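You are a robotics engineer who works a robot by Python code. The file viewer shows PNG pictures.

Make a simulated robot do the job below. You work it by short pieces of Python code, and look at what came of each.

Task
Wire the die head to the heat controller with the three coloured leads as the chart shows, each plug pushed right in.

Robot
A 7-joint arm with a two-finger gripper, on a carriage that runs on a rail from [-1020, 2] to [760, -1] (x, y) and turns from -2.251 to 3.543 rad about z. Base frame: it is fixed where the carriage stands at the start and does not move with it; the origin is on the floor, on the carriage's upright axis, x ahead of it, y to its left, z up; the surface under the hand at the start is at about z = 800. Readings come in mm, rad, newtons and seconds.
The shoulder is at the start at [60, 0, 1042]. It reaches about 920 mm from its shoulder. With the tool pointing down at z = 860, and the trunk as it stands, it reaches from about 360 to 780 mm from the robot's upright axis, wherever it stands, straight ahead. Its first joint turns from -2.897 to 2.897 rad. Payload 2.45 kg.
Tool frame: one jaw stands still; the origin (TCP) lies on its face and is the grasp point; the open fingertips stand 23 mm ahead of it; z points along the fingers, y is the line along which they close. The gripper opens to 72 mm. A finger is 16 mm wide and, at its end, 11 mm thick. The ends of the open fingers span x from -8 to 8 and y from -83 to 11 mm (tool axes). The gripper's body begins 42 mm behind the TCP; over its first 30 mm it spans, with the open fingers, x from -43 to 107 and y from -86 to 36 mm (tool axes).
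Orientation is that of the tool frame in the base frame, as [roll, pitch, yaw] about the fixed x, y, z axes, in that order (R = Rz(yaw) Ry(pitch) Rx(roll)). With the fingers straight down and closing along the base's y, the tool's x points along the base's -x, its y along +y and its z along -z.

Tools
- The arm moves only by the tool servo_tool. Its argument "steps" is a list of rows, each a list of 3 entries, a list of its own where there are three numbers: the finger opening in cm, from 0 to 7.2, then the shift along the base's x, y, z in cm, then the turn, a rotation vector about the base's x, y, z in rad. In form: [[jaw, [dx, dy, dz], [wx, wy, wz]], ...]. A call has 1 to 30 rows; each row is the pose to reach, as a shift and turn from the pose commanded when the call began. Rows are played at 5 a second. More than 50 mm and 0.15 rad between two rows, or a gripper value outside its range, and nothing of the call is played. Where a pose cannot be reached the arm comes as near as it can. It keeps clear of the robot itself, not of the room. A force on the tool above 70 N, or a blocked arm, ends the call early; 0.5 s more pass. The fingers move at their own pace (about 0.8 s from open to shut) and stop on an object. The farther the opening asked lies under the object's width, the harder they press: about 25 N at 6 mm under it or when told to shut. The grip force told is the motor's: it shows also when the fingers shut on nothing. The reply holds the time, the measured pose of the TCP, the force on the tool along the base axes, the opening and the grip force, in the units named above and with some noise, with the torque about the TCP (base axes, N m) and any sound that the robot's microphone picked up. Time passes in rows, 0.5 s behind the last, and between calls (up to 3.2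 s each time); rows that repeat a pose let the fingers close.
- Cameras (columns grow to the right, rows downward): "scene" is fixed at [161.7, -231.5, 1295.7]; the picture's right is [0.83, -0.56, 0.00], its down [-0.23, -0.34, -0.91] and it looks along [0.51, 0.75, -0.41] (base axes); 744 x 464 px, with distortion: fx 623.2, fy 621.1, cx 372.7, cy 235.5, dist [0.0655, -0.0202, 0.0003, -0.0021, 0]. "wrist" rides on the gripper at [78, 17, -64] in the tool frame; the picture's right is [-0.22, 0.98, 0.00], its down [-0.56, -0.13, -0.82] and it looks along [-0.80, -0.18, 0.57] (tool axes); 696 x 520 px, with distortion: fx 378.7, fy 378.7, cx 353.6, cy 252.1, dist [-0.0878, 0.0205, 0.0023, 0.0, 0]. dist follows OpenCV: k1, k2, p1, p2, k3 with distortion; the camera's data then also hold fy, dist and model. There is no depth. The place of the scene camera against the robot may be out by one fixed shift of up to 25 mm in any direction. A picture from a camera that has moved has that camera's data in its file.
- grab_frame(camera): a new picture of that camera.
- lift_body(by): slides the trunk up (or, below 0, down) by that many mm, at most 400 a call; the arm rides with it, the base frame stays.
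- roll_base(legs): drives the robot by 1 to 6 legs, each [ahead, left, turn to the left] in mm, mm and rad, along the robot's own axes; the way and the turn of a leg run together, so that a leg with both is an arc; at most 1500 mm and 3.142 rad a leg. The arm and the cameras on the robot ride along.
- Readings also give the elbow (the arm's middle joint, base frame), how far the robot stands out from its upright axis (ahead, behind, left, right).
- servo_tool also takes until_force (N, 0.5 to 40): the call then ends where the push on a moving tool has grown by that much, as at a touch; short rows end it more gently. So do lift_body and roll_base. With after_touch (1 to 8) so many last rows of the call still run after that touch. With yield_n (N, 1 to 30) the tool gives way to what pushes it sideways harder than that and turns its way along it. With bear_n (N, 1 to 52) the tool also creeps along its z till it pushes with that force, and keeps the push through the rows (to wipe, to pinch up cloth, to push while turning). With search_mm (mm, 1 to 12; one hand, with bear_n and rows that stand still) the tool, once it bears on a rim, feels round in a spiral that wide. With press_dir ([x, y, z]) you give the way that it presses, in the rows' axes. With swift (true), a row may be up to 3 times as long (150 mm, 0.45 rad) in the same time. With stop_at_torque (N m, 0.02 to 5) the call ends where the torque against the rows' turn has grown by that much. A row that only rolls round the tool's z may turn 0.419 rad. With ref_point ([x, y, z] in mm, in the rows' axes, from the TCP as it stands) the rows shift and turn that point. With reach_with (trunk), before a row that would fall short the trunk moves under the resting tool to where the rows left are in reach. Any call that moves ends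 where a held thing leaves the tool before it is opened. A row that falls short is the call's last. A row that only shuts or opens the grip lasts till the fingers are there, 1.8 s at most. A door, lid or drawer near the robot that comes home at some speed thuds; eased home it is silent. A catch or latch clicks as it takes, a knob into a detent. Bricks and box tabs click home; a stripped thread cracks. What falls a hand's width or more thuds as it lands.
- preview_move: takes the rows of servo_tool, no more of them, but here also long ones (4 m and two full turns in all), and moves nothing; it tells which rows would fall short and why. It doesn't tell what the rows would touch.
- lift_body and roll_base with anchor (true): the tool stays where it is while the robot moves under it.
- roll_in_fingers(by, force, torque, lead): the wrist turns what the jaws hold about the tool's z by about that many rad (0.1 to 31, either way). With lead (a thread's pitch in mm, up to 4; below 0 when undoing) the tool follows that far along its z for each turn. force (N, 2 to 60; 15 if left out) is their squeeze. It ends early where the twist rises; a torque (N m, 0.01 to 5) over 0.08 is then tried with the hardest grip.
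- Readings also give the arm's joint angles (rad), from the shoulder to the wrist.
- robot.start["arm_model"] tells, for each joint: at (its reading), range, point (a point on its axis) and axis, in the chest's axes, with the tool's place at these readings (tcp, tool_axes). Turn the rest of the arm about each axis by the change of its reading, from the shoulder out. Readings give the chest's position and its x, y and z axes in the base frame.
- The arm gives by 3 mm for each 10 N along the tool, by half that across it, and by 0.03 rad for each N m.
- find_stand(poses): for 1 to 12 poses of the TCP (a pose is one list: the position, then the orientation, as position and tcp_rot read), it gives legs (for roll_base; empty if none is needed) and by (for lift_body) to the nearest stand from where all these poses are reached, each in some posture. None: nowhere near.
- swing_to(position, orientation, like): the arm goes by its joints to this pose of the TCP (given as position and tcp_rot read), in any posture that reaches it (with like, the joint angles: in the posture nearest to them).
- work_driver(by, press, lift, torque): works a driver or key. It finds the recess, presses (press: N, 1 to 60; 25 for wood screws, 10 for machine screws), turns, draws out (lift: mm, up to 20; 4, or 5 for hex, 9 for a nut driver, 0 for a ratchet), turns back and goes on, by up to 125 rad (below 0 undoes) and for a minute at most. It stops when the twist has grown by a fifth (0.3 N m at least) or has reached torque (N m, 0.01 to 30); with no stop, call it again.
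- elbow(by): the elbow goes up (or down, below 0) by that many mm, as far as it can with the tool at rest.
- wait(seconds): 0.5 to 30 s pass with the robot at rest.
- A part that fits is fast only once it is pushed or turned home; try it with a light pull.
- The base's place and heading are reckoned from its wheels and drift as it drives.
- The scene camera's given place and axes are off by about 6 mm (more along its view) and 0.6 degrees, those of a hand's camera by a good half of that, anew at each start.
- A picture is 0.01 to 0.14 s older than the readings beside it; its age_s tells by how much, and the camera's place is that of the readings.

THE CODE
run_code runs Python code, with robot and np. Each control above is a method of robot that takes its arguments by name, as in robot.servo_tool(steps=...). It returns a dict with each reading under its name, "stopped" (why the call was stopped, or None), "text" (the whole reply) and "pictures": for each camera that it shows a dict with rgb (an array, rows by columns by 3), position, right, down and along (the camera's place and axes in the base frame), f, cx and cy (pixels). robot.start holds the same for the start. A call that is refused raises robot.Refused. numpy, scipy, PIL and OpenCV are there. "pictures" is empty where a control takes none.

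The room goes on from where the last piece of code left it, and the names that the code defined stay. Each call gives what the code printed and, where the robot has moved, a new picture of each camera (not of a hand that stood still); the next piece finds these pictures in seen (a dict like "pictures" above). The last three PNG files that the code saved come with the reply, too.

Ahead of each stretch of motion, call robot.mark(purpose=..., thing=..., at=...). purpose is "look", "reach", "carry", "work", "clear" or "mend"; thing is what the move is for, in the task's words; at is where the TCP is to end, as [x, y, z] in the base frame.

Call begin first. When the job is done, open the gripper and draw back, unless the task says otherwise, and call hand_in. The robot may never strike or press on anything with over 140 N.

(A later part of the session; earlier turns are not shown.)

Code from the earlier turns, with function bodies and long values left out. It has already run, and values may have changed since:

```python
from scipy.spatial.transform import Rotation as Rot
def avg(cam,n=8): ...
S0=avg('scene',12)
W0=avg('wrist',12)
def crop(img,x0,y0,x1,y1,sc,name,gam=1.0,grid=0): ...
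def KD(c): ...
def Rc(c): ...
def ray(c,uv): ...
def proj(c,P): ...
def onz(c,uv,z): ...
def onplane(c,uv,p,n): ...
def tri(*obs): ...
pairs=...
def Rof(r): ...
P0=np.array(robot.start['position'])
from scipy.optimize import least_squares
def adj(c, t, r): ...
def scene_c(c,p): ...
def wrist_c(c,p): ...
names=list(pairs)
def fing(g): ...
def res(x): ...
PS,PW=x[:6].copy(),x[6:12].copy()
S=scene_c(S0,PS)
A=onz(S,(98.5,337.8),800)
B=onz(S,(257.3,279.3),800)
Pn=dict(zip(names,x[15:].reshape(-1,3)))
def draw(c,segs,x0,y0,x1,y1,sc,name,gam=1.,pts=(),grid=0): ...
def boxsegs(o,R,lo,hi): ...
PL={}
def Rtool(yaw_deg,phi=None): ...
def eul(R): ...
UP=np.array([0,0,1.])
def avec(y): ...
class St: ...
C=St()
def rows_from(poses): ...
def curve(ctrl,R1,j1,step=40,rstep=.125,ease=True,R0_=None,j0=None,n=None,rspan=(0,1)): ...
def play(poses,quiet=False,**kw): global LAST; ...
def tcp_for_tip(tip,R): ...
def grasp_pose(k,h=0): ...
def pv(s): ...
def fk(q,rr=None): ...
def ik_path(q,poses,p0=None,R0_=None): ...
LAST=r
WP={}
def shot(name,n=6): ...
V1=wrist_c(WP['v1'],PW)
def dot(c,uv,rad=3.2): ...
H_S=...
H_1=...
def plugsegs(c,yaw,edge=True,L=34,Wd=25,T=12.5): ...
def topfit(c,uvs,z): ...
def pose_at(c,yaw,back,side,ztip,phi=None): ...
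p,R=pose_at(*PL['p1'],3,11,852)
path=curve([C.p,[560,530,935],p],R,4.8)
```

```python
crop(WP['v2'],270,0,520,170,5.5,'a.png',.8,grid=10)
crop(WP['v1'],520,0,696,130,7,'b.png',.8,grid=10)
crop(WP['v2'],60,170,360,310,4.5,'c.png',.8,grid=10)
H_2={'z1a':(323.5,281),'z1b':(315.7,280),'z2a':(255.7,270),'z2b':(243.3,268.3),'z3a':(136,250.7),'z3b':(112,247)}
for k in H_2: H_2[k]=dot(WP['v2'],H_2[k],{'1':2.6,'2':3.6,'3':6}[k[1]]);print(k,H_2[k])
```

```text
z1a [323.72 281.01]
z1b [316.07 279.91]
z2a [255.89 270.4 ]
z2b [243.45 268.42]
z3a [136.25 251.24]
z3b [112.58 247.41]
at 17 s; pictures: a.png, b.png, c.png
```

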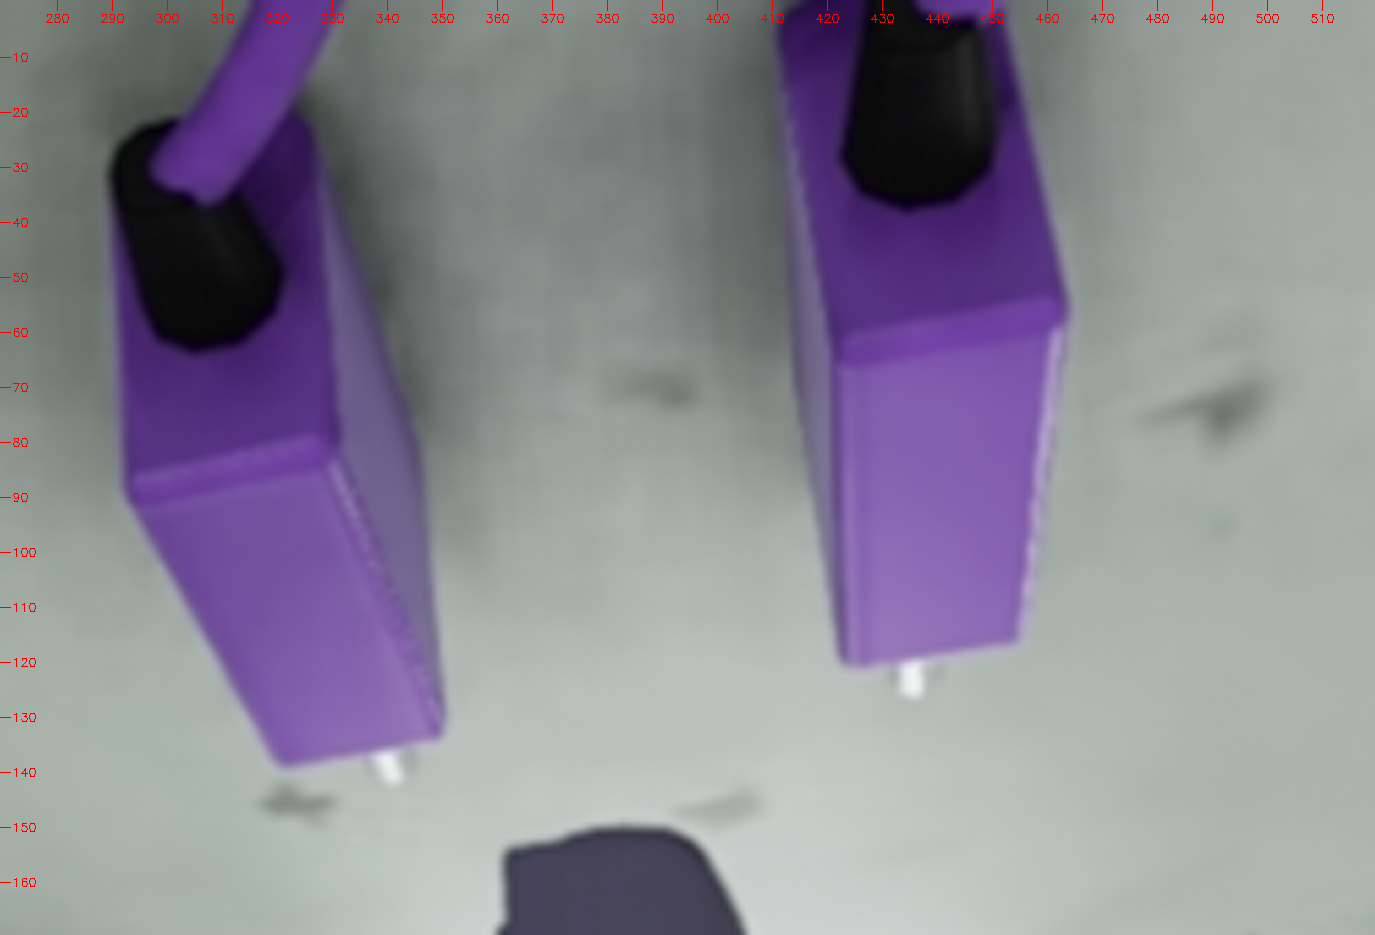

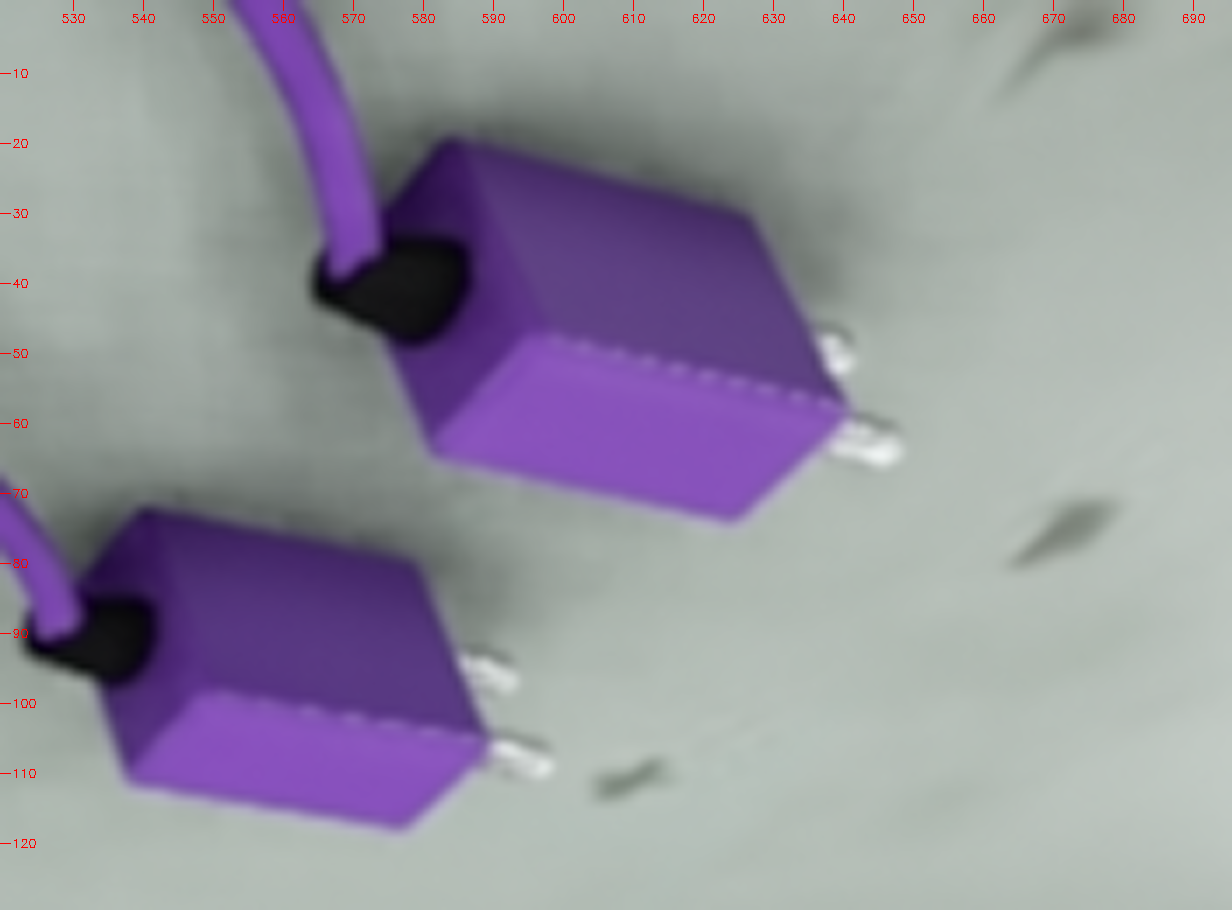

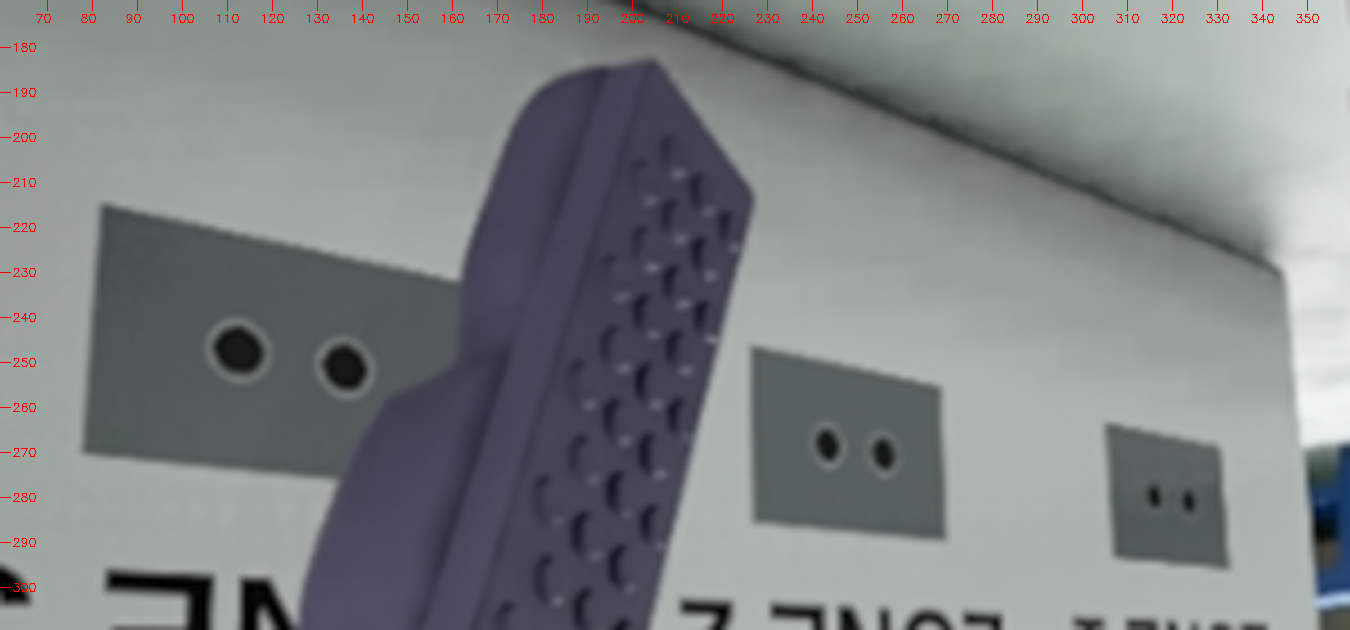

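```python
PAR={}  # name -> [value, prior mean, prior sigma]
def par(n,v,s,m=None):
    v=np.atleast_1d(np.array(v,float));PAR[n]=[v.copy(),v.copy() if m is None else np.atleast_1d(np.array(m,float)),np.ones_like(v)*s]
par('pw',PW,[2.5]*3+[.004]*3,np.zeros(6));par('ps',PS,[15]*3+[.009]*3,np.zeros(6))
par('ctl',[417,650,852,7.1,80],[50,50,50,10,3]);par('die',[801,632,852,17.4,80],[50,50,50,10,3]);par('hs',11.1,.5);par('tz',800,5)
par('dim',[34,25,12.7],1.5);par('fg',[.5,7.7,23],[.7,.5,.5])
OBS=[];VIEW={'S':S0}
def addview(n,c,sig=(.45,.45,.45,.0018,.0018,.0018)): VIEW[n]=c;par('v_'+n,np.zeros(6),sig)
addview('W0',W0,(5,5,1,.002,.002,.008));addview('v1',WP['v1']);addview('v2',WP['v2'])
RT_C=np.array([[-0.2183,0.9759,0],[-0.5604,-0.1255,-0.8186],[-0.7989,-0.1786,0.5743]]) # rough; refined below
Rt=Rof(robot.start);RT_C=Rc(robot.start['pictures']['wrist'])@Rt; print(RT_C, Rt.T@(robot.start['pictures']['wrist']['position']-P0))
def camof(n,X=None):
    X=X or {k:v[0] for k,v in PAR.items()}
    if n=='S': return scene_c(S0,X['ps'])
    c=dict(VIEW[n]);d=X['v_'+n];Rn=Rot.from_rotvec(d[3:]).as_matrix()
    c['position']=np.array(c['position'])+d[:3];c['right'],c['down'],c['along']=Rc(c)@Rn.T
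    return wrist_c(c,X['pw'])
SOCK={'z1':('ctl',-1),'z2':('ctl',0),'z3':('ctl',1),'t':('die',-1),'b':('die',0),'a':('die',1)}
def sock(k,X=None):
    X=X or {k:v[0] for k,v in PAR.items()}
    g,i=SOCK[k];q=X[g];return q[:3]+avec(q[3])*i*q[4],q[3]+90
def hole(k):
    def f(X):
        c,y=sock(k[:-1],X);return c+avec(y-90)*X['hs'][0]*(.5 if k[-1]=='b' else -.5)
    return f
def obs(v,f,uv,s=.5,tag=''): OBS.append((v,f,np.array(uv,float),s,tag))
def free(n,P):
    par('pt_'+n,P,100);return lambda X:X['pt_'+n]
def tablept(n,P):
    par('pt_'+n,P[:2],100);return lambda X:np.r_[X['pt_'+n],X['tz']]
def plugc(k,fa,sl,top,ch=.4):
    def f(X):
        q=X['pl_'+k];L,Wd,T=X['dim'];a=avec(q[2]);l=np.cross(UP,a)
        return np.r_[q[:2],X['tz']]+a*fa*(L/2-ch)+l*sl*(T/2-ch)+UP*((Wd-ch) if top else ch)
    return f
for k,v in H_S.items(): obs('S',hole(k),v,.3 if k[0]=='z' else .5,k)
for k,v in H_1.items(): obs('v1',hole(k),v,.3,k)
for k,v in H_2.items(): obs('v2',hole(k),v,.3,k)
for k in('p1','p2'): par('pl_'+k,[*PL[k][0][:2],PL[k][1]],20)
# left of plug (a=171deg) is -y
for k,v,lst in[('p1','v1',[((1,1,1),(590,105.3)),((1,-1,1),(577.5,118.4)),((-1,-1,1),(537.3,111.5)),((-1,1,1),(548,98)),((-1,1,0),(540,72)),((1,1,0),(578.7,79.3))]),
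 ('p2','v1',[((1,1,1),(641.3,57.7)),((1,-1,1),(624.8,74.5)),((-1,-1,1),(580.7,64.7)),((-1,1,1),(595.5,46.7)),((-1,1,0),(583.5,18.7)),((1,1,0),(626.5,29.7))]),
 ('p1','v2',[((1,1,1),(350.5,133.3)),((1,-1,1),(320.3,139.3)),((-1,-1,1),(292.5,89.5)),((-1,1,1),(330.5,80.5)),((-1,1,0),(325.5,20.5))]),
 ('p2','v2',[((1,1,1),(455.3,116.3)),((1,-1,1),(422.5,121)),((-1,-1,1),(421.7,63.7)),((-1,1,1),(463.3,55.3))])]:
    for s,uv in lst: obs(v,plugc(k,*s),uv,.8,k)
for k,a,b,c_ in[('s1',(609.5,111),(323.5,145.7),None),('s2',(672,75.3),(None),(252.3,342.3))]:
    f=tablept(k,onz(V1,a,800));obs('v1',f,a,.8,k)
    if b: obs('v2',f,b,.8,k)
    if c_: obs('S',f,c_,.6,k)
f=tablept('cl',A);obs('S',f,(98.5,337.8),1);obs('v2',f,(344.5,229.5),1)
f=tablept('cr',B);obs('S',f,(257.3,279.3),1);obs('v1',f,(446,172.5),1)
for k in names:
    f=(tablept if k in('speck','base corner') else free)(k,Pn[k]);obs('S',f,pairs[k][0],.8,k);obs('W0',f,pairs[k][1],.8,k)
    if k=='base corner': obs('v1',f,(328.3,140.3),.8,k)
    if k=='tipbox top near': obs('v1',f,(273,248.3),.8,k)
    if k=='tipbox bot near': obs('v1',f,(275,163),.8,k)
    if k=='tipbox top far': obs('v1',f,(196.5,262.5),.8,k)
    if k=='ad top far': obs('v1',f,(26,289),1,k)
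TC=np.array([78,17,-64.])
def toolcam(X=None):
    X=X or {k:v[0] for k,v in PAR.items()}
    c=dict(W0);c['position']=TC;c['right'],c['down'],c['along']=RT_C;return wrist_c(c,X['pw'])
def fpt(sx,w):
    return lambda X:np.array([sx*X['fg'][1],X['fg'][0] if w is None else -w-X['fg'][0],X['fg'][2]])
for sx,w,uv in[(1,None,(361.3,153.7)),(1,72,(142.5,194.5)),(-1,72,(169.7,223.2)),(1,48.8,(204.7,182.3)),(-1,48.8,(227.3,213)),(-1,55.8,(209.3,216.3))]: obs('T',fpt(sx,w),uv,.9,'fing')
def solve(show=True):
    keys=list(PAR);idx={};n=0
    for k in keys: idx[k]=slice(n,n+len(PAR[k][0]));n+=len(PAR[k][0])
    m=np.concatenate([PAR[k][1] for k in keys]);sg=np.concatenate([PAR[k][2] for k in keys]);x0=np.concatenate([PAR[k][0] for k in keys])
    byv={}
    for o in OBS: byv.setdefault(o[0],[]).append(o)
    def rs(z,det=False):
        x=m+z*sg;X={k:x[idx[k]] for k in keys};out=[z];D={}
        for v,os in byv.items():
            c=toolcam(X) if v=='T' else camof(v,X)
            e=proj(c,[o[1](X) for o in os]).reshape(-1,2)-np.array([o[2] for o in os]);D[v]=e
            out.append((e/np.array([o[3] for o in os])[:,None]).ravel())
        return D if det else np.concatenate(out)
    s=least_squares(rs,(x0-m)/sg,loss='soft_l1',f_scale=2,x_scale='jac',max_nfev=40)
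    x=m+s.x*sg;sd=np.sqrt(np.diag(np.linalg.inv(s.jac.T@s.jac)))*sg
    for k in keys: PAR[k][0]=x[idx[k]]
    if show:
        for k in keys:
            if k.startswith('pt_'): continue
            f=np.array([1,1,1,57.3,57.3,57.3]) if k in('pw','ps') or k[:2]=='v_' else 1
            print(k,PAR[k][0]*f,'+-',sd[idx[k]]*f)
    for v,e in rs(s.x,True).items():
        bad=[(o[4],tuple(ee.round(1))) for o,ee in zip(byv[v],e) if np.linalg.norm(ee)>3*o[3]]
        print(v,'rms',np.sqrt((e**2).mean()).round(2),bad if bad else '')
solve()
```

```text
[[-0.22  0.98  0.  ]
 [-0.56 -0.13 -0.82]
 [-0.8  -0.18  0.57]] [ 78.07  17.16 -63.29]
pw [-2.72 -0.82  0.03 -0.16 -0.19 -0.09] +- [0.47 0.5  0.71 0.11 0.18 0.1 ]
ps [ 8.08 10.48 17.1   0.22 -0.66 -0.18] +- [4.35 6.15 5.78 0.29 0.32 0.2 ]
ctl [416.89 647.25 854.68   7.62  79.66] +- [1.41 1.15 0.82 0.24 0.42]
die [799.59 631.56 854.01  17.5   80.16] +- [1.52 2.8  1.5  0.26 0.84]
hs [11.02] +- [0.13]
tz [801.01] +- [0.93]
dim [33.48 23.92 12.92] +- [0.3  0.28 0.17]
fg [ 0.94  7.65 22.97] +- [0.25 0.15 0.49]
v_W0 [-0.96  0.61  0.4   0.04 -0.03 -0.33] +- [2.34 3.   0.97 0.11 0.1  0.27]
v_v1 [-0.1   0.09 -0.05  0.06 -0.02  0.08] +- [0.43 0.42 0.4  0.09 0.09 0.09]
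v_v2 [ 0.1  -0.1  -0.05 -0.08 -0.1  -0.02] +- [0.43 0.42 0.41 0.1  0.09 0.09]
pl_p1 [502.92 554.74 170.32] +- [0.83 0.72 0.46]
pl_p2 [496.21 515.7  170.38] +- [0.79 0.63 0.42]
S rms 3.42 [('s2', (np.float64(-28.1), np.float64(-4.0)))]
v1 rms 2.2 [('s2', (np.float64(-0.7), np.float64(-16.8)))]
v2 rms 0.3 
W0 rms 0.37 
T rms 0.22
at 17 s; pictures: none, as the robot has not moved
```

```python
OBS[:]=[o for o in OBS if o[4]!='s2'];PAR.pop('pt_s2')
solve()
TCS=[]
def camtcp(c):
    R=Rc(c).T@RT_C;return np.array(c['position'])-R@TC,R
def logtc(r,c=None):
    c=c or r['pictures'].get('wrist')
    if c is not None: TCS.append(Rof(r).T@(np.array(c['position'])-r['position']))
logtc(robot.start);logtc(LAST,WP['v2']);print(LAST['pictures'].keys(),TCS)
print(camtcp(WP['v2'])[0],LAST['position'],C.p)
```

```text
pw [-2.62 -0.64 -0.04 -0.21 -0.14 -0.14] +- [0.46 0.5  0.71 0.11 0.17 0.1 ]
ps [14.5   2.36 14.34  0.04 -0.19 -0.4 ] +- [4.21 5.79 5.74 0.28 0.3  0.2 ]
ctl [417.36 647.03 854.84   7.49  79.62] +- [1.37 1.14 0.81 0.24 0.42]
die [798.83 629.49 854.66  17.34  79.55] +- [1.51 2.78 1.5  0.26 0.84]
hs [11.] +- [0.13]
tz [800.99] +- [0.93]
dim [33.51 23.98 12.93] +- [0.3  0.28 0.17]
fg [ 0.98  7.64 22.96] +- [0.25 0.15 0.49]
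v_W0 [ 0.65 -0.55  0.32  0.03 -0.01 -0.22] +- [2.32 2.96 0.96 0.11 0.1  0.27]
v_v1 [-0.13  0.05  0.    0.03 -0.    0.05] +- [0.44 0.42 0.4  0.09 0.09 0.09]
v_v2 [ 0.12 -0.05 -0.09 -0.07 -0.06 -0.02] +- [0.44 0.42 0.41 0.1  0.09 0.09]
pl_p1 [502.85 554.77 170.25] +- [0.81 0.71 0.46]
pl_p2 [496.06 515.71 170.3 ] +- [0.78 0.63 0.41]
S rms 0.36 
v1 rms 0.34 
v2 rms 0.29 
W0 rms 0.37 
T rms 0.27 
dict_keys([]) [array([ 78.07,  17.16, -63.29]), array([ 80.37,  17.62, -63.97])]
[515.73 540.74 872.96] [513.9, 542.0, 873.6] [515.5  542.83 873.17]
at 17 s; pictures: none, as the robot has not moved
```

```python
print('seen',camtcp(seen['wrist'])[0])
r=robot.wait(seconds=0.5);print(r['position'],r['tcp_rot'],fk(np.array(r['joint angles']),r)[0],r['joint angles'],r['chest position'])
g=robot.grab_frame(camera='wrist')['pictures']['wrist'];print(camtcp(g)[0],np.round(eul(camtcp(g)[1]),4).tolist(),np.round(eul(C.R),4).tolist(),C.p)
print(np.abs(g['rgb'].astype(float)-WP['v2']['f32']).mean(), dot(g,H_2['z3b'],6),H_2['z3b'])
```

```text
seen [515.73 540.74 872.96]
[514.0, 542.8, 873.5] [-3.141, 0.405, -0.156] [514.6  542.57 873.53] [-0.92, 0.719, 0.866, 1.696, -0.457, 0.902, -1.274] [585.4, -0.6, 892.6]
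[514.6  541.94 873.33] [-3.1396, 0.4059, -0.1556] [3.1416, 0.4014, -0.1549] [515.5  542.83 873.17]
10.927532174083899 [112.45 247.48] [112.58 247.41]
at 17 s; pictures: scene, wrist
```

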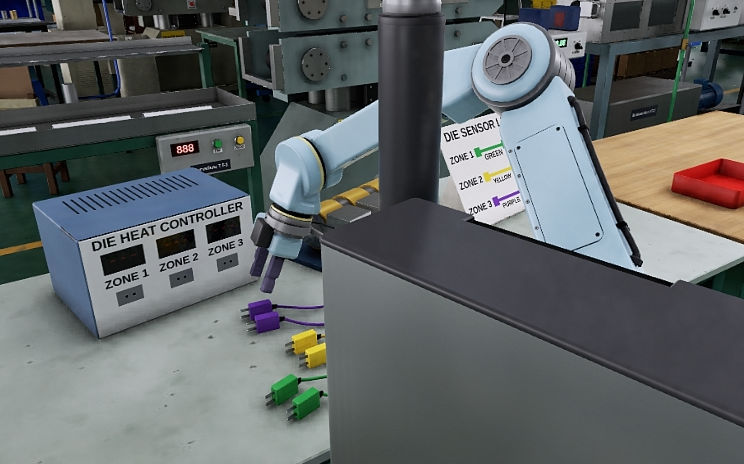

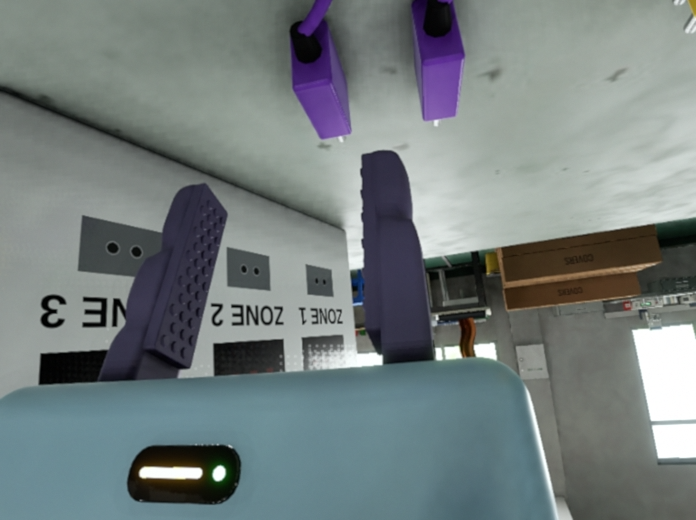

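```python
def setcam(c,p,R):
    c['position']=p+R@TC;c['right'],c['down'],c['along']=RT_C@R.T
def meanR(Rs): return Rot.from_matrix(np.array(Rs)).mean().as_matrix()
R2=meanR([camtcp(WP['v2'])[1],camtcp(g)[1],Rof(r),Rof(LAST)]);setcam(WP['v2'],np.array([514.5,542.0,873.4]),R2)
setcam(WP['v1'],np.array([649.7,467.9,949.4]),camtcp(WP['v1'])[1])
solve(False)
def shot(name,n=6,r=None):
    r=r or LAST
    p=avg('wrist',n);pc,Rcam=camtcp(p);pf,Rf,_,_=fk(np.array(r['joint angles']),r)
    pos=np.mean([pc,r['position'],pf],0);R=meanR([Rcam,Rof(r)])
    p['raw']=(pc,np.array(r['position']),pf,C.p.copy());p['tcp']=pos;p['R']=R;p['cmd']=(C.p.copy(),C.R.copy());p['width']=r['width']
    setcam(p,pos,R);WP[name]=p
    print(name,'cam',pc,'read',r['position'],'fk',pf,'| mean-cmd',pos-C.p,'rot',np.degrees(Rot.from_matrix(R@C.R.T).as_rotvec()))
    return p
V=lambda k:PAR[k][0]
TZ=V('tz')[0];print(TZ,V('pl_p1'),V('pl_p2'),V('ctl'),V('die'))
BIAS=np.array([-.8,-1.2,0])   # measured minus commanded
def tip_rows(c,yaw,jaw=4.4):
    def P(back,side,z,j=jaw):
        p,R=pose_at(c,yaw,back,side,TZ+z);return (p-BIAS,R,j)
    return [P(-3,10.5,40),P(-6,10,28),P(-6.5,9.5,21),P(-6.5,6,21),P(-6.5,2.5,23),P(-6.5,-1,24.3),P(-6.5,-4.5,25),P(-6.5,-8,25.3)]
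q=V('pl_p1');rows=tip_rows(q[:2],q[2])
robot.mark(purpose="work",thing="purple lead's plug (lay it flat)",at=[float(t) for t in rows[-1][0]])
r=play(rows);shot('v3');crop(WP['v3'],120,20,520,300,3.3,'a.png',.8,grid=20)
```

```text
S rms 0.36 
v1 rms 0.35 
v2 rms 0.28 
W0 rms 0.39 
T rms 0.37 
800.9833422732502 [501.9  555.55 170.13] [495.06 516.34 170.18] [415.77 648.74 854.97   7.4   80.09] [799.13 630.25 854.74  17.28  79.9 ]
clock: 19.1
position: [505.5, 563.9, 847.1]
tcp_rot: [-3.141, 0.404, -0.169]
wrist_force: [0.3, 0.4, -0.6]
torque: [-0.01, 0.0, 0.02]
width: 43.5
grasp_force: 0.1
joint angles: [-0.983, 0.789, 0.819, 1.634, -0.483, 0.876, -1.243]
elbow: [735.0, 305.8, 1157.6]
joints allow a turn about the tool's z of: [5.061, -2.094]
trunk travel left (down, up): [-375.0, 215.0]
robot x, y, heading: [586.5, -1.9, 0.208]
stands out: [401.0, 1802.0, 644.0, 219.0]
chest position: [585.3, -0.6, 892.6]
chest axes: [[0.9792, 0.2027, 0.0], [-0.2027, 0.9792, 0.0], [0.0, 0.0, 1.0]]
stops so far: 1
meas-cmd [-1.02 -0.3  -0.35] [0.06 0.14 0.17]
v3 cam [504.7  564.81 847.88] read [505.5, 563.9, 847.1] fk [505.06 564.68 847.57] | mean-cmd [-1.43  0.26  0.06] rot [0.12 0.2  0.18]
at 19 s; pictures: scene, wrist, a.png
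```

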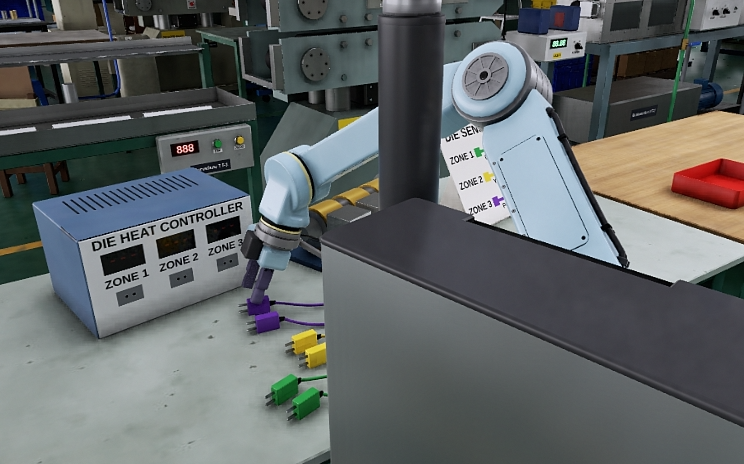

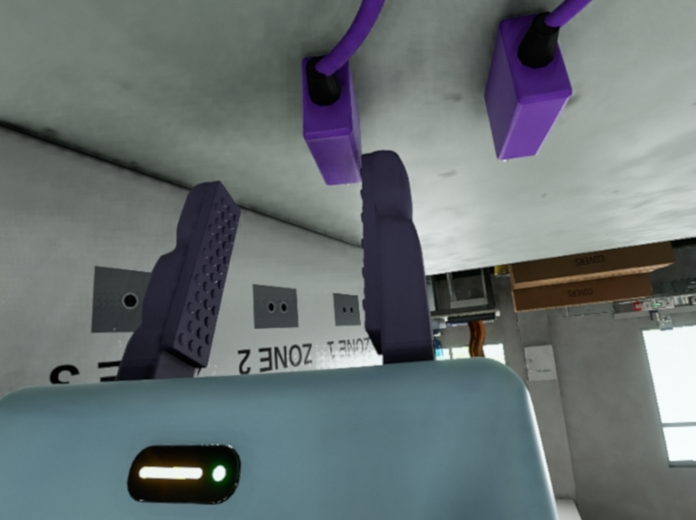

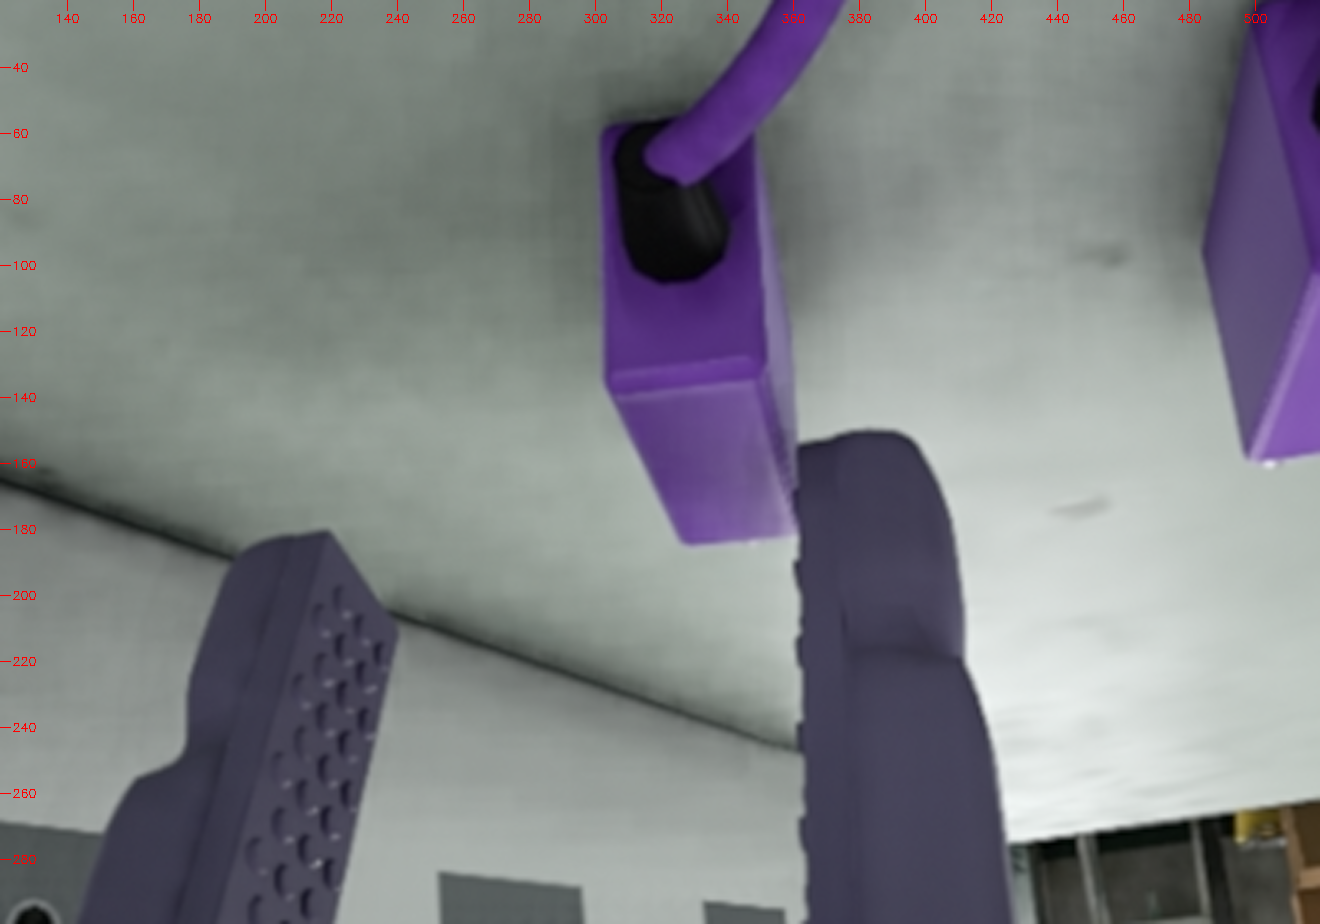

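```python
def wcam(n): return wrist_c(WP[n],V('pw'))
def plugR(yaw,roll,pitch=0): return Rot.from_euler('ZYX',[yaw,pitch,roll],degrees=True).as_matrix()  # x: pins, y: thin, z: wide (roll 0 = on edge)
def fitplug(c,lst,x0,fix=None):
    L,Wd,T=V('dim');ch=.4
    loc=np.array([[s[0]*(L/2-ch),s[1]*(T/2-ch),s[2]*(Wd/2-ch)] for s,_ in lst]);uv=np.array([u for _,u in lst],float)
    def rs(x):
        e=(proj(c,x[:3]+loc@plugR(*x[3:]).T)-uv).ravel()
        return np.r_[e,fix(x)] if fix else e
    s=least_squares(rs,x0);print('plug',s.x,'rms',np.sqrt((s.fun**2).mean()).round(2));return s.x
x=fitplug(wcam('v3'),[((1,1,1),(362,181.5)),((1,-1,1),(326,185)),((-1,-1,1),(303,138.5)),((-1,1,1),(351.5,131.5)),((-1,1,-1),(348,55)),((-1,-1,-1),(301.7,58.5))],[504,569,813,170,0,0])
w=WP['v3'];print('tip low corner',w['tcp']+w['R']@np.array([7.6,1,23]),TZ)
x2=fitplug(wcam('v2'),[((1,1,1),(350.5,133.3)),((1,-1,1),(320.3,139.3)),((-1,-1,1),(292.5,89.5)),((-1,1,1),(330.5,80.5)),((-1,1,-1),(325.5,20.5))],[504,555,813,170,0,0])
crop(WP['v3'],280,30,400,200,7,'a.png',.7,grid=10)
```

```text
plug [505.34 570.04 813.95 164.64   2.35   0.72] rms 0.65
tip low corner [502.87 563.86 823.38] 800.9833422732502
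plug [501.63 556.   813.6  169.83  -0.33   0.07] rms 0.29
at 19 s; pictures: a.png
```

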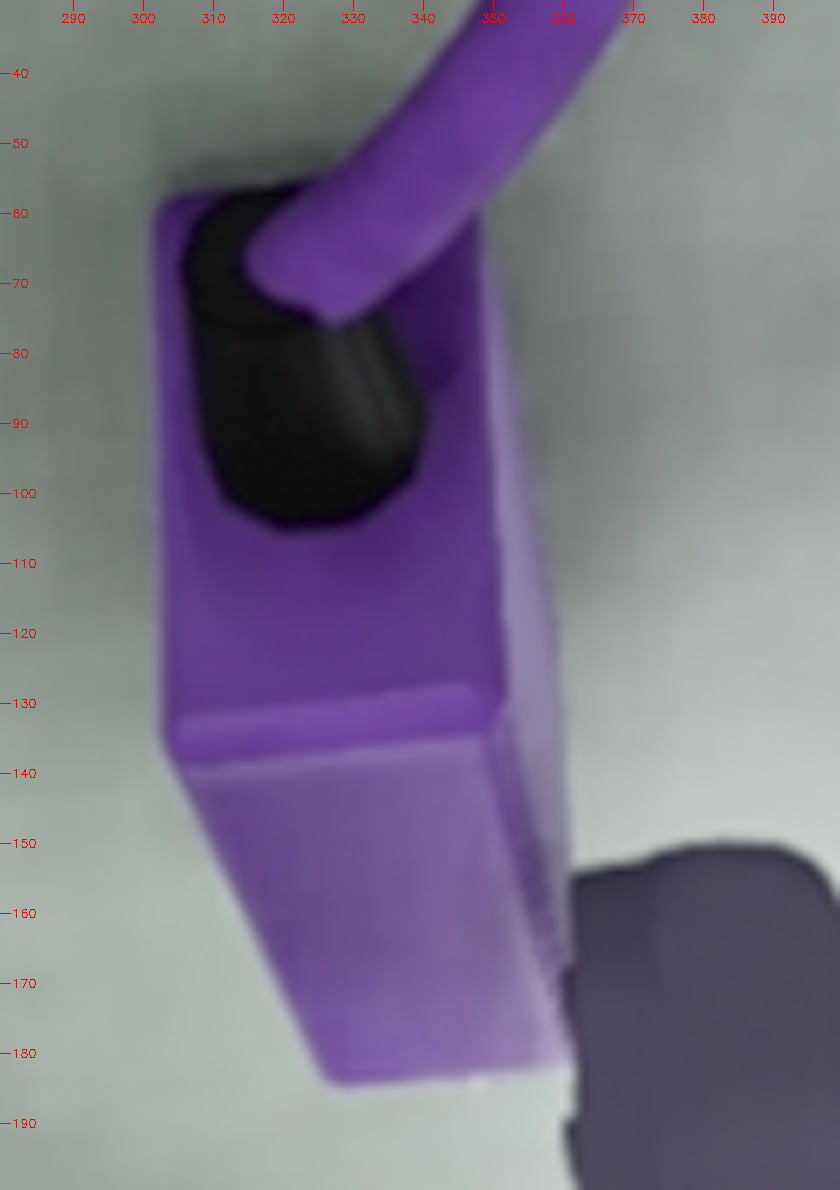

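```python
FY=0.8  # pad face in tool y
def rolled(piv,yaw,th,s,back=0,t=0):
    """fixed pad's face through the pivot line (offset t outward), fingertip centre s up the face, leaned by th deg toward the fixed jaw"""
    a=avec(yaw);Q=Rot.from_rotvec(-a*np.radians(th)).as_matrix();R=Q@Rtool(yaw)
    tip=np.array(piv)+Q@UP*s-a*back+R[:,1]*(t-FY)
    return tcp_for_tip(tip,R)-BIAS,R
def lvec(y): return np.cross(UP,avec(y))
BIAS=np.array([-1.1,-.4,0])
yaw=166.;piv=np.r_[x[:2],TZ]+lvec(yaw)*6.5
rows=[rolled(piv,yaw,0,22,-4,1.5)+(3.4,),rolled(piv,yaw,0,17.5,-2,1.)+(2.4,),rolled(piv,yaw,0,17,-2,0.3)+(1.6,),rolled(piv,yaw,0,17,-2,0.3)+(.8,)]
robot.mark(purpose="mend",thing="purple lead's plug (slid instead of lying flat)",at=[float(t) for t in rows[-1][0]])
r=play(rows);shot('v4');crop(WP['v4'],200,20,520,300,3.3,'a.png',.8,grid=20)
```

```text
clock: 21.2
position: [511.0, 562.2, 839.6]
tcp_rot: [-3.141, 0.404, -0.246]
wrist_force: [0.1, 0.2, 0.0]
torque: [0.0, -0.01, 0.0]
width: 12.1
grasp_force: 14.8
joint angles: [-0.983, 0.778, 0.792, 1.67, -0.461, 0.806, -1.162]
elbow: [734.0, 301.4, 1164.5]
joints allow a turn about the tool's z of: [4.887, -2.269]
trunk travel left (down, up): [-375.0, 215.0]
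robot x, y, heading: [586.5, -1.9, 0.208]
stands out: [401.0, 1802.0, 639.0, 218.0]
chest position: [585.4, -0.6, 892.6]
chest axes: [[0.9792, 0.2027, 0.0], [-0.2027, 0.9792, 0.0], [0.0, 0.0, 1.0]]
stops so far: 1
meas-cmd [-0.77 -0.72  0.45] [ 0.07  0.14 -0.11]
v4 cam [511.44 563.63 838.84] read [511.0, 562.2, 839.6] fk [510.79 563.55 839.21] | mean-cmd [-0.69  0.2   0.06] rot [ 0.13  0.18 -0.03]
at 21 s; pictures: scene, wrist, a.png
```

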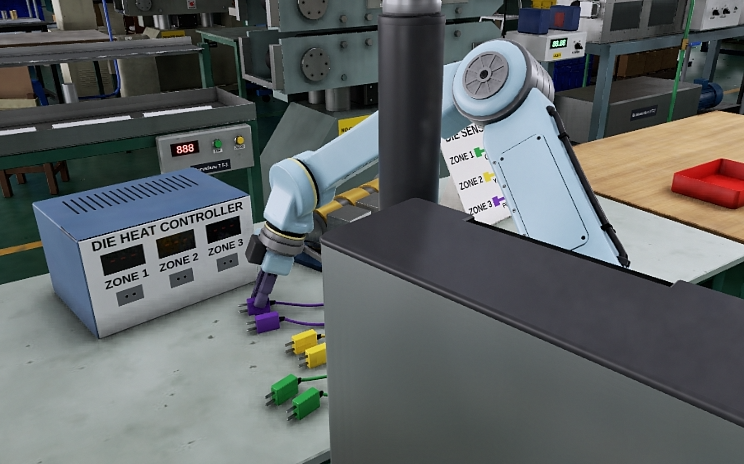

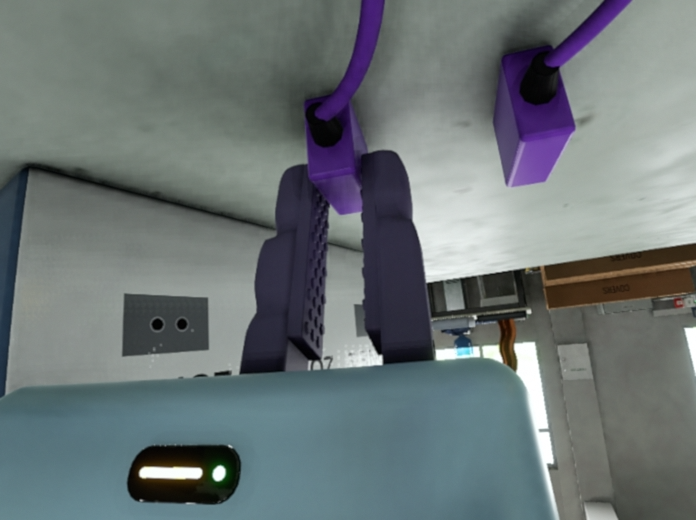

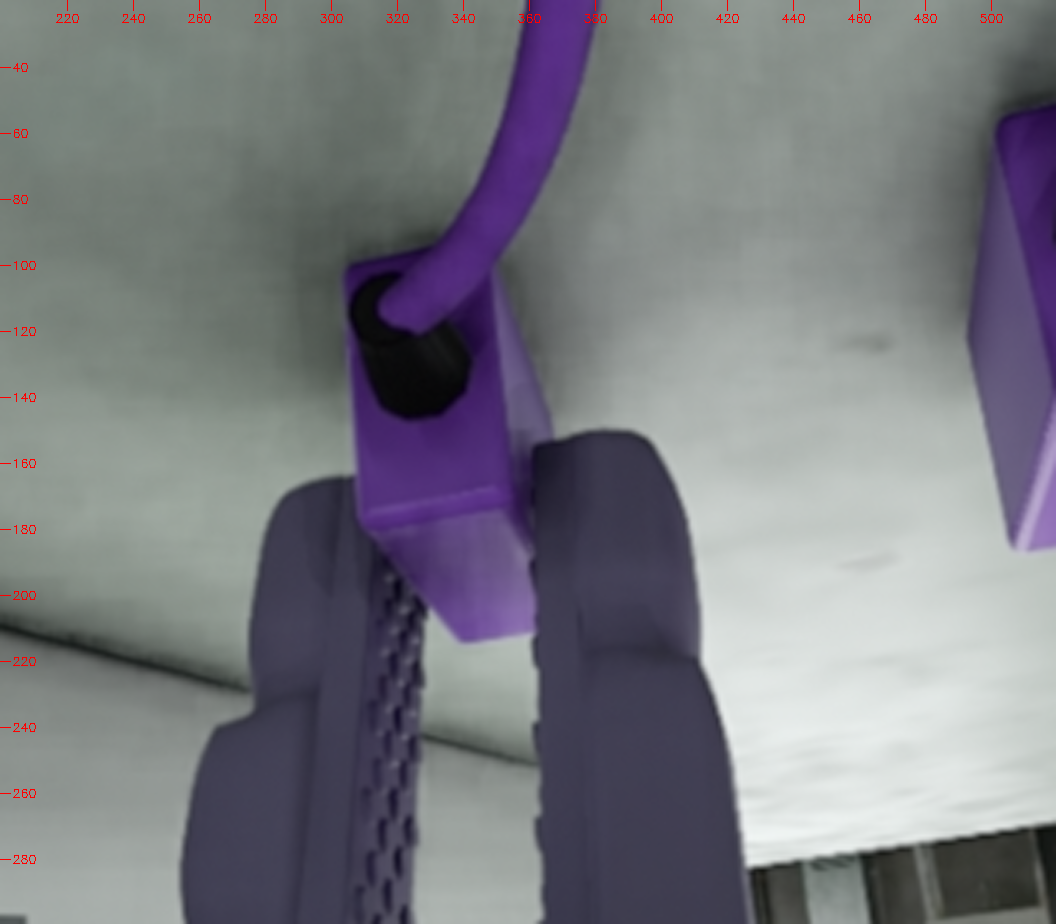

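```python
def lean_rows(piv,yaw,piv2,yaw2,th=45,n=7,jaw=.8,s=17,back=-2):
    rows=[]
    for i in range(1,n+1):
        u=i/n;e=.5*u+.5*(3*u*u-2*u**3)
        rows.append(rolled(piv+(piv2-piv)*e+UP*(2.*np.sin(np.pi*u)**.5*(u<1)+.2),yaw+(yaw2-yaw)*e,th*e,s,back,.3)+(jaw,))
    return rows
piv2=piv-lvec(yaw)*10
rows=lean_rows(piv,yaw,piv2,yaw)
print(pv(rows));print(ik_path(np.array(LAST['joint angles']),rows)[-1])
robot.mark(purpose="work",thing="purple lead's plug (lay it flat)",at=[float(t) for t in rows[-1][0]])
r=play(rows+[(rows[-1][0],rows[-1][1],4.2)]);shot('v5');crop(WP['v5'],200,20,520,300,3.3,'a.png',.8,grid=20)
```

```text
every row is in reach
[-1.74  0.54 -0.18  2.16 -0.15 -0.5  -0.8 ]
clock: 23.3
position: [506.2, 545.2, 827.1]
tcp_rot: [-2.311, 0.282, 0.048]
wrist_force: [0.4, 0.5, -0.3]
torque: [0.05, 0.02, -0.01]
width: 41.9
grasp_force: 0.1
joint angles: [-1.728, 0.538, -0.155, 2.161, -0.126, -0.501, -0.824]
elbow: [564.6, 237.7, 1222.5]
joints allow a turn about the tool's z of: [5.411, -0.175]
trunk travel left (down, up): [-375.0, 215.0]
robot x, y, heading: [586.5, -1.9, 0.208]
stands out: [401.0, 1802.0, 604.0, 219.0]
chest position: [585.4, -0.9, 891.8]
chest axes: [[0.9792, 0.2027, 0.0], [-0.2027, 0.9792, 0.0], [0.0, 0.0, 1.0]]
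stops so far: 1
meas-cmd [-1.42 -1.1  -1.43] [ 0.2   0.13 -0.02]
v5 cam [506.3  545.53 827.44] read [506.2, 545.2, 827.1] fk [505.74 545.64 828.35] | mean-cmd [-1.54 -0.84 -0.9 ] rot [0.19 0.02 0.02]
at 23 s; pictures: scene, wrist, a.png
```

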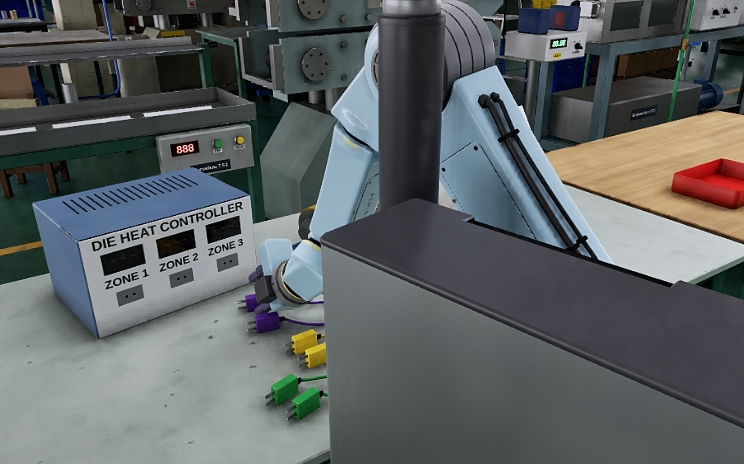

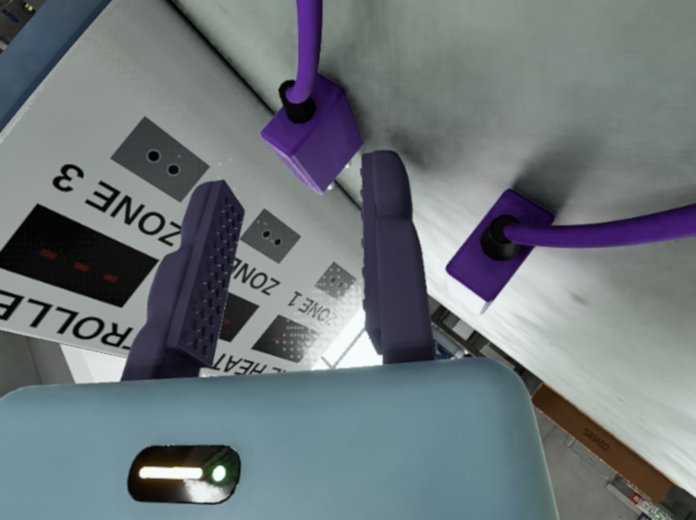

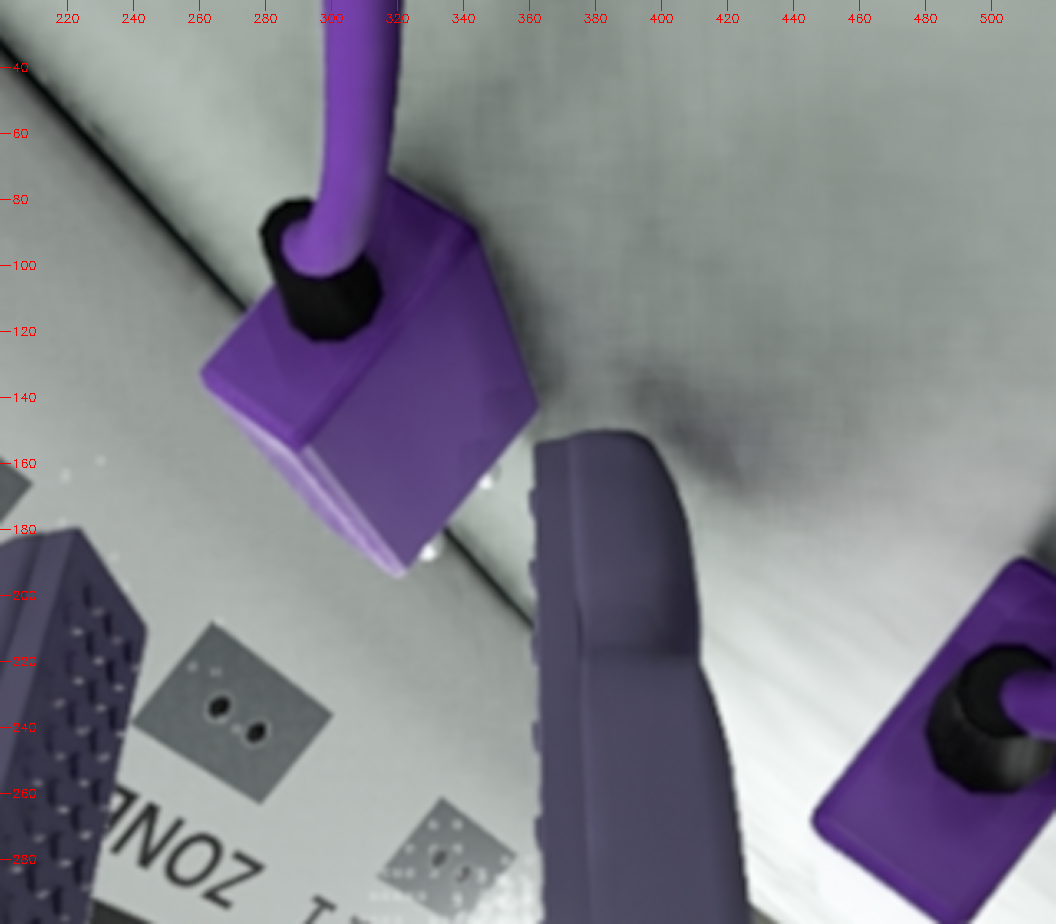

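```python
import os
print(os.listdir('.'))
SP={};SP['v5']=avg('scene',8);SP['v5']['q']=np.array(LAST['joint angles']);SP['v5']['r']=LAST
def scam(n): return scene_c(SP[n],V('ps'))
def armsegs(rr):
    p,R,pts,ax=fk(np.array(rr['joint angles']),rr);w=pts[5]
    sg=[(p,w),(w,w-ax[5]*70),(w,w-ax[4]*200)]
    for z,rad in[(-80,35),(-112,35),(-150,35)]:
        cc=[p+R@np.array([rad*np.cos(t),rad*np.sin(t),z]) for t in np.linspace(0,2*np.pi,25)];sg+=list(zip(cc,cc[1:]))
    return sg
draw(scam('v5'),armsegs(LAST),220,130,400,340,5.5,'a.png',.9,grid=10)
crop(SP['v5'],220,130,400,340,5.5,'b.png',.9,grid=10)
x=fitplug(wcam('v5'),[((1,1,1),(322,194)),((-1,-1,1),(260,132.5)),((-1,1,1),(290,155)),((-1,1,-1),(344,88.5)),((1,1,-1),(363.3,142.5))],[506,580,813,166,0,0])
```

```text
['now.json', '.link', '.new', 'a.png', '.mark', 'c.png', '.shown', 'printed.txt', 'pics', 'b.png']
plug [508.13 579.25 812.47 164.33  -0.92   0.33] rms 0.35
at 23 s; pictures: a.png, b.png
```

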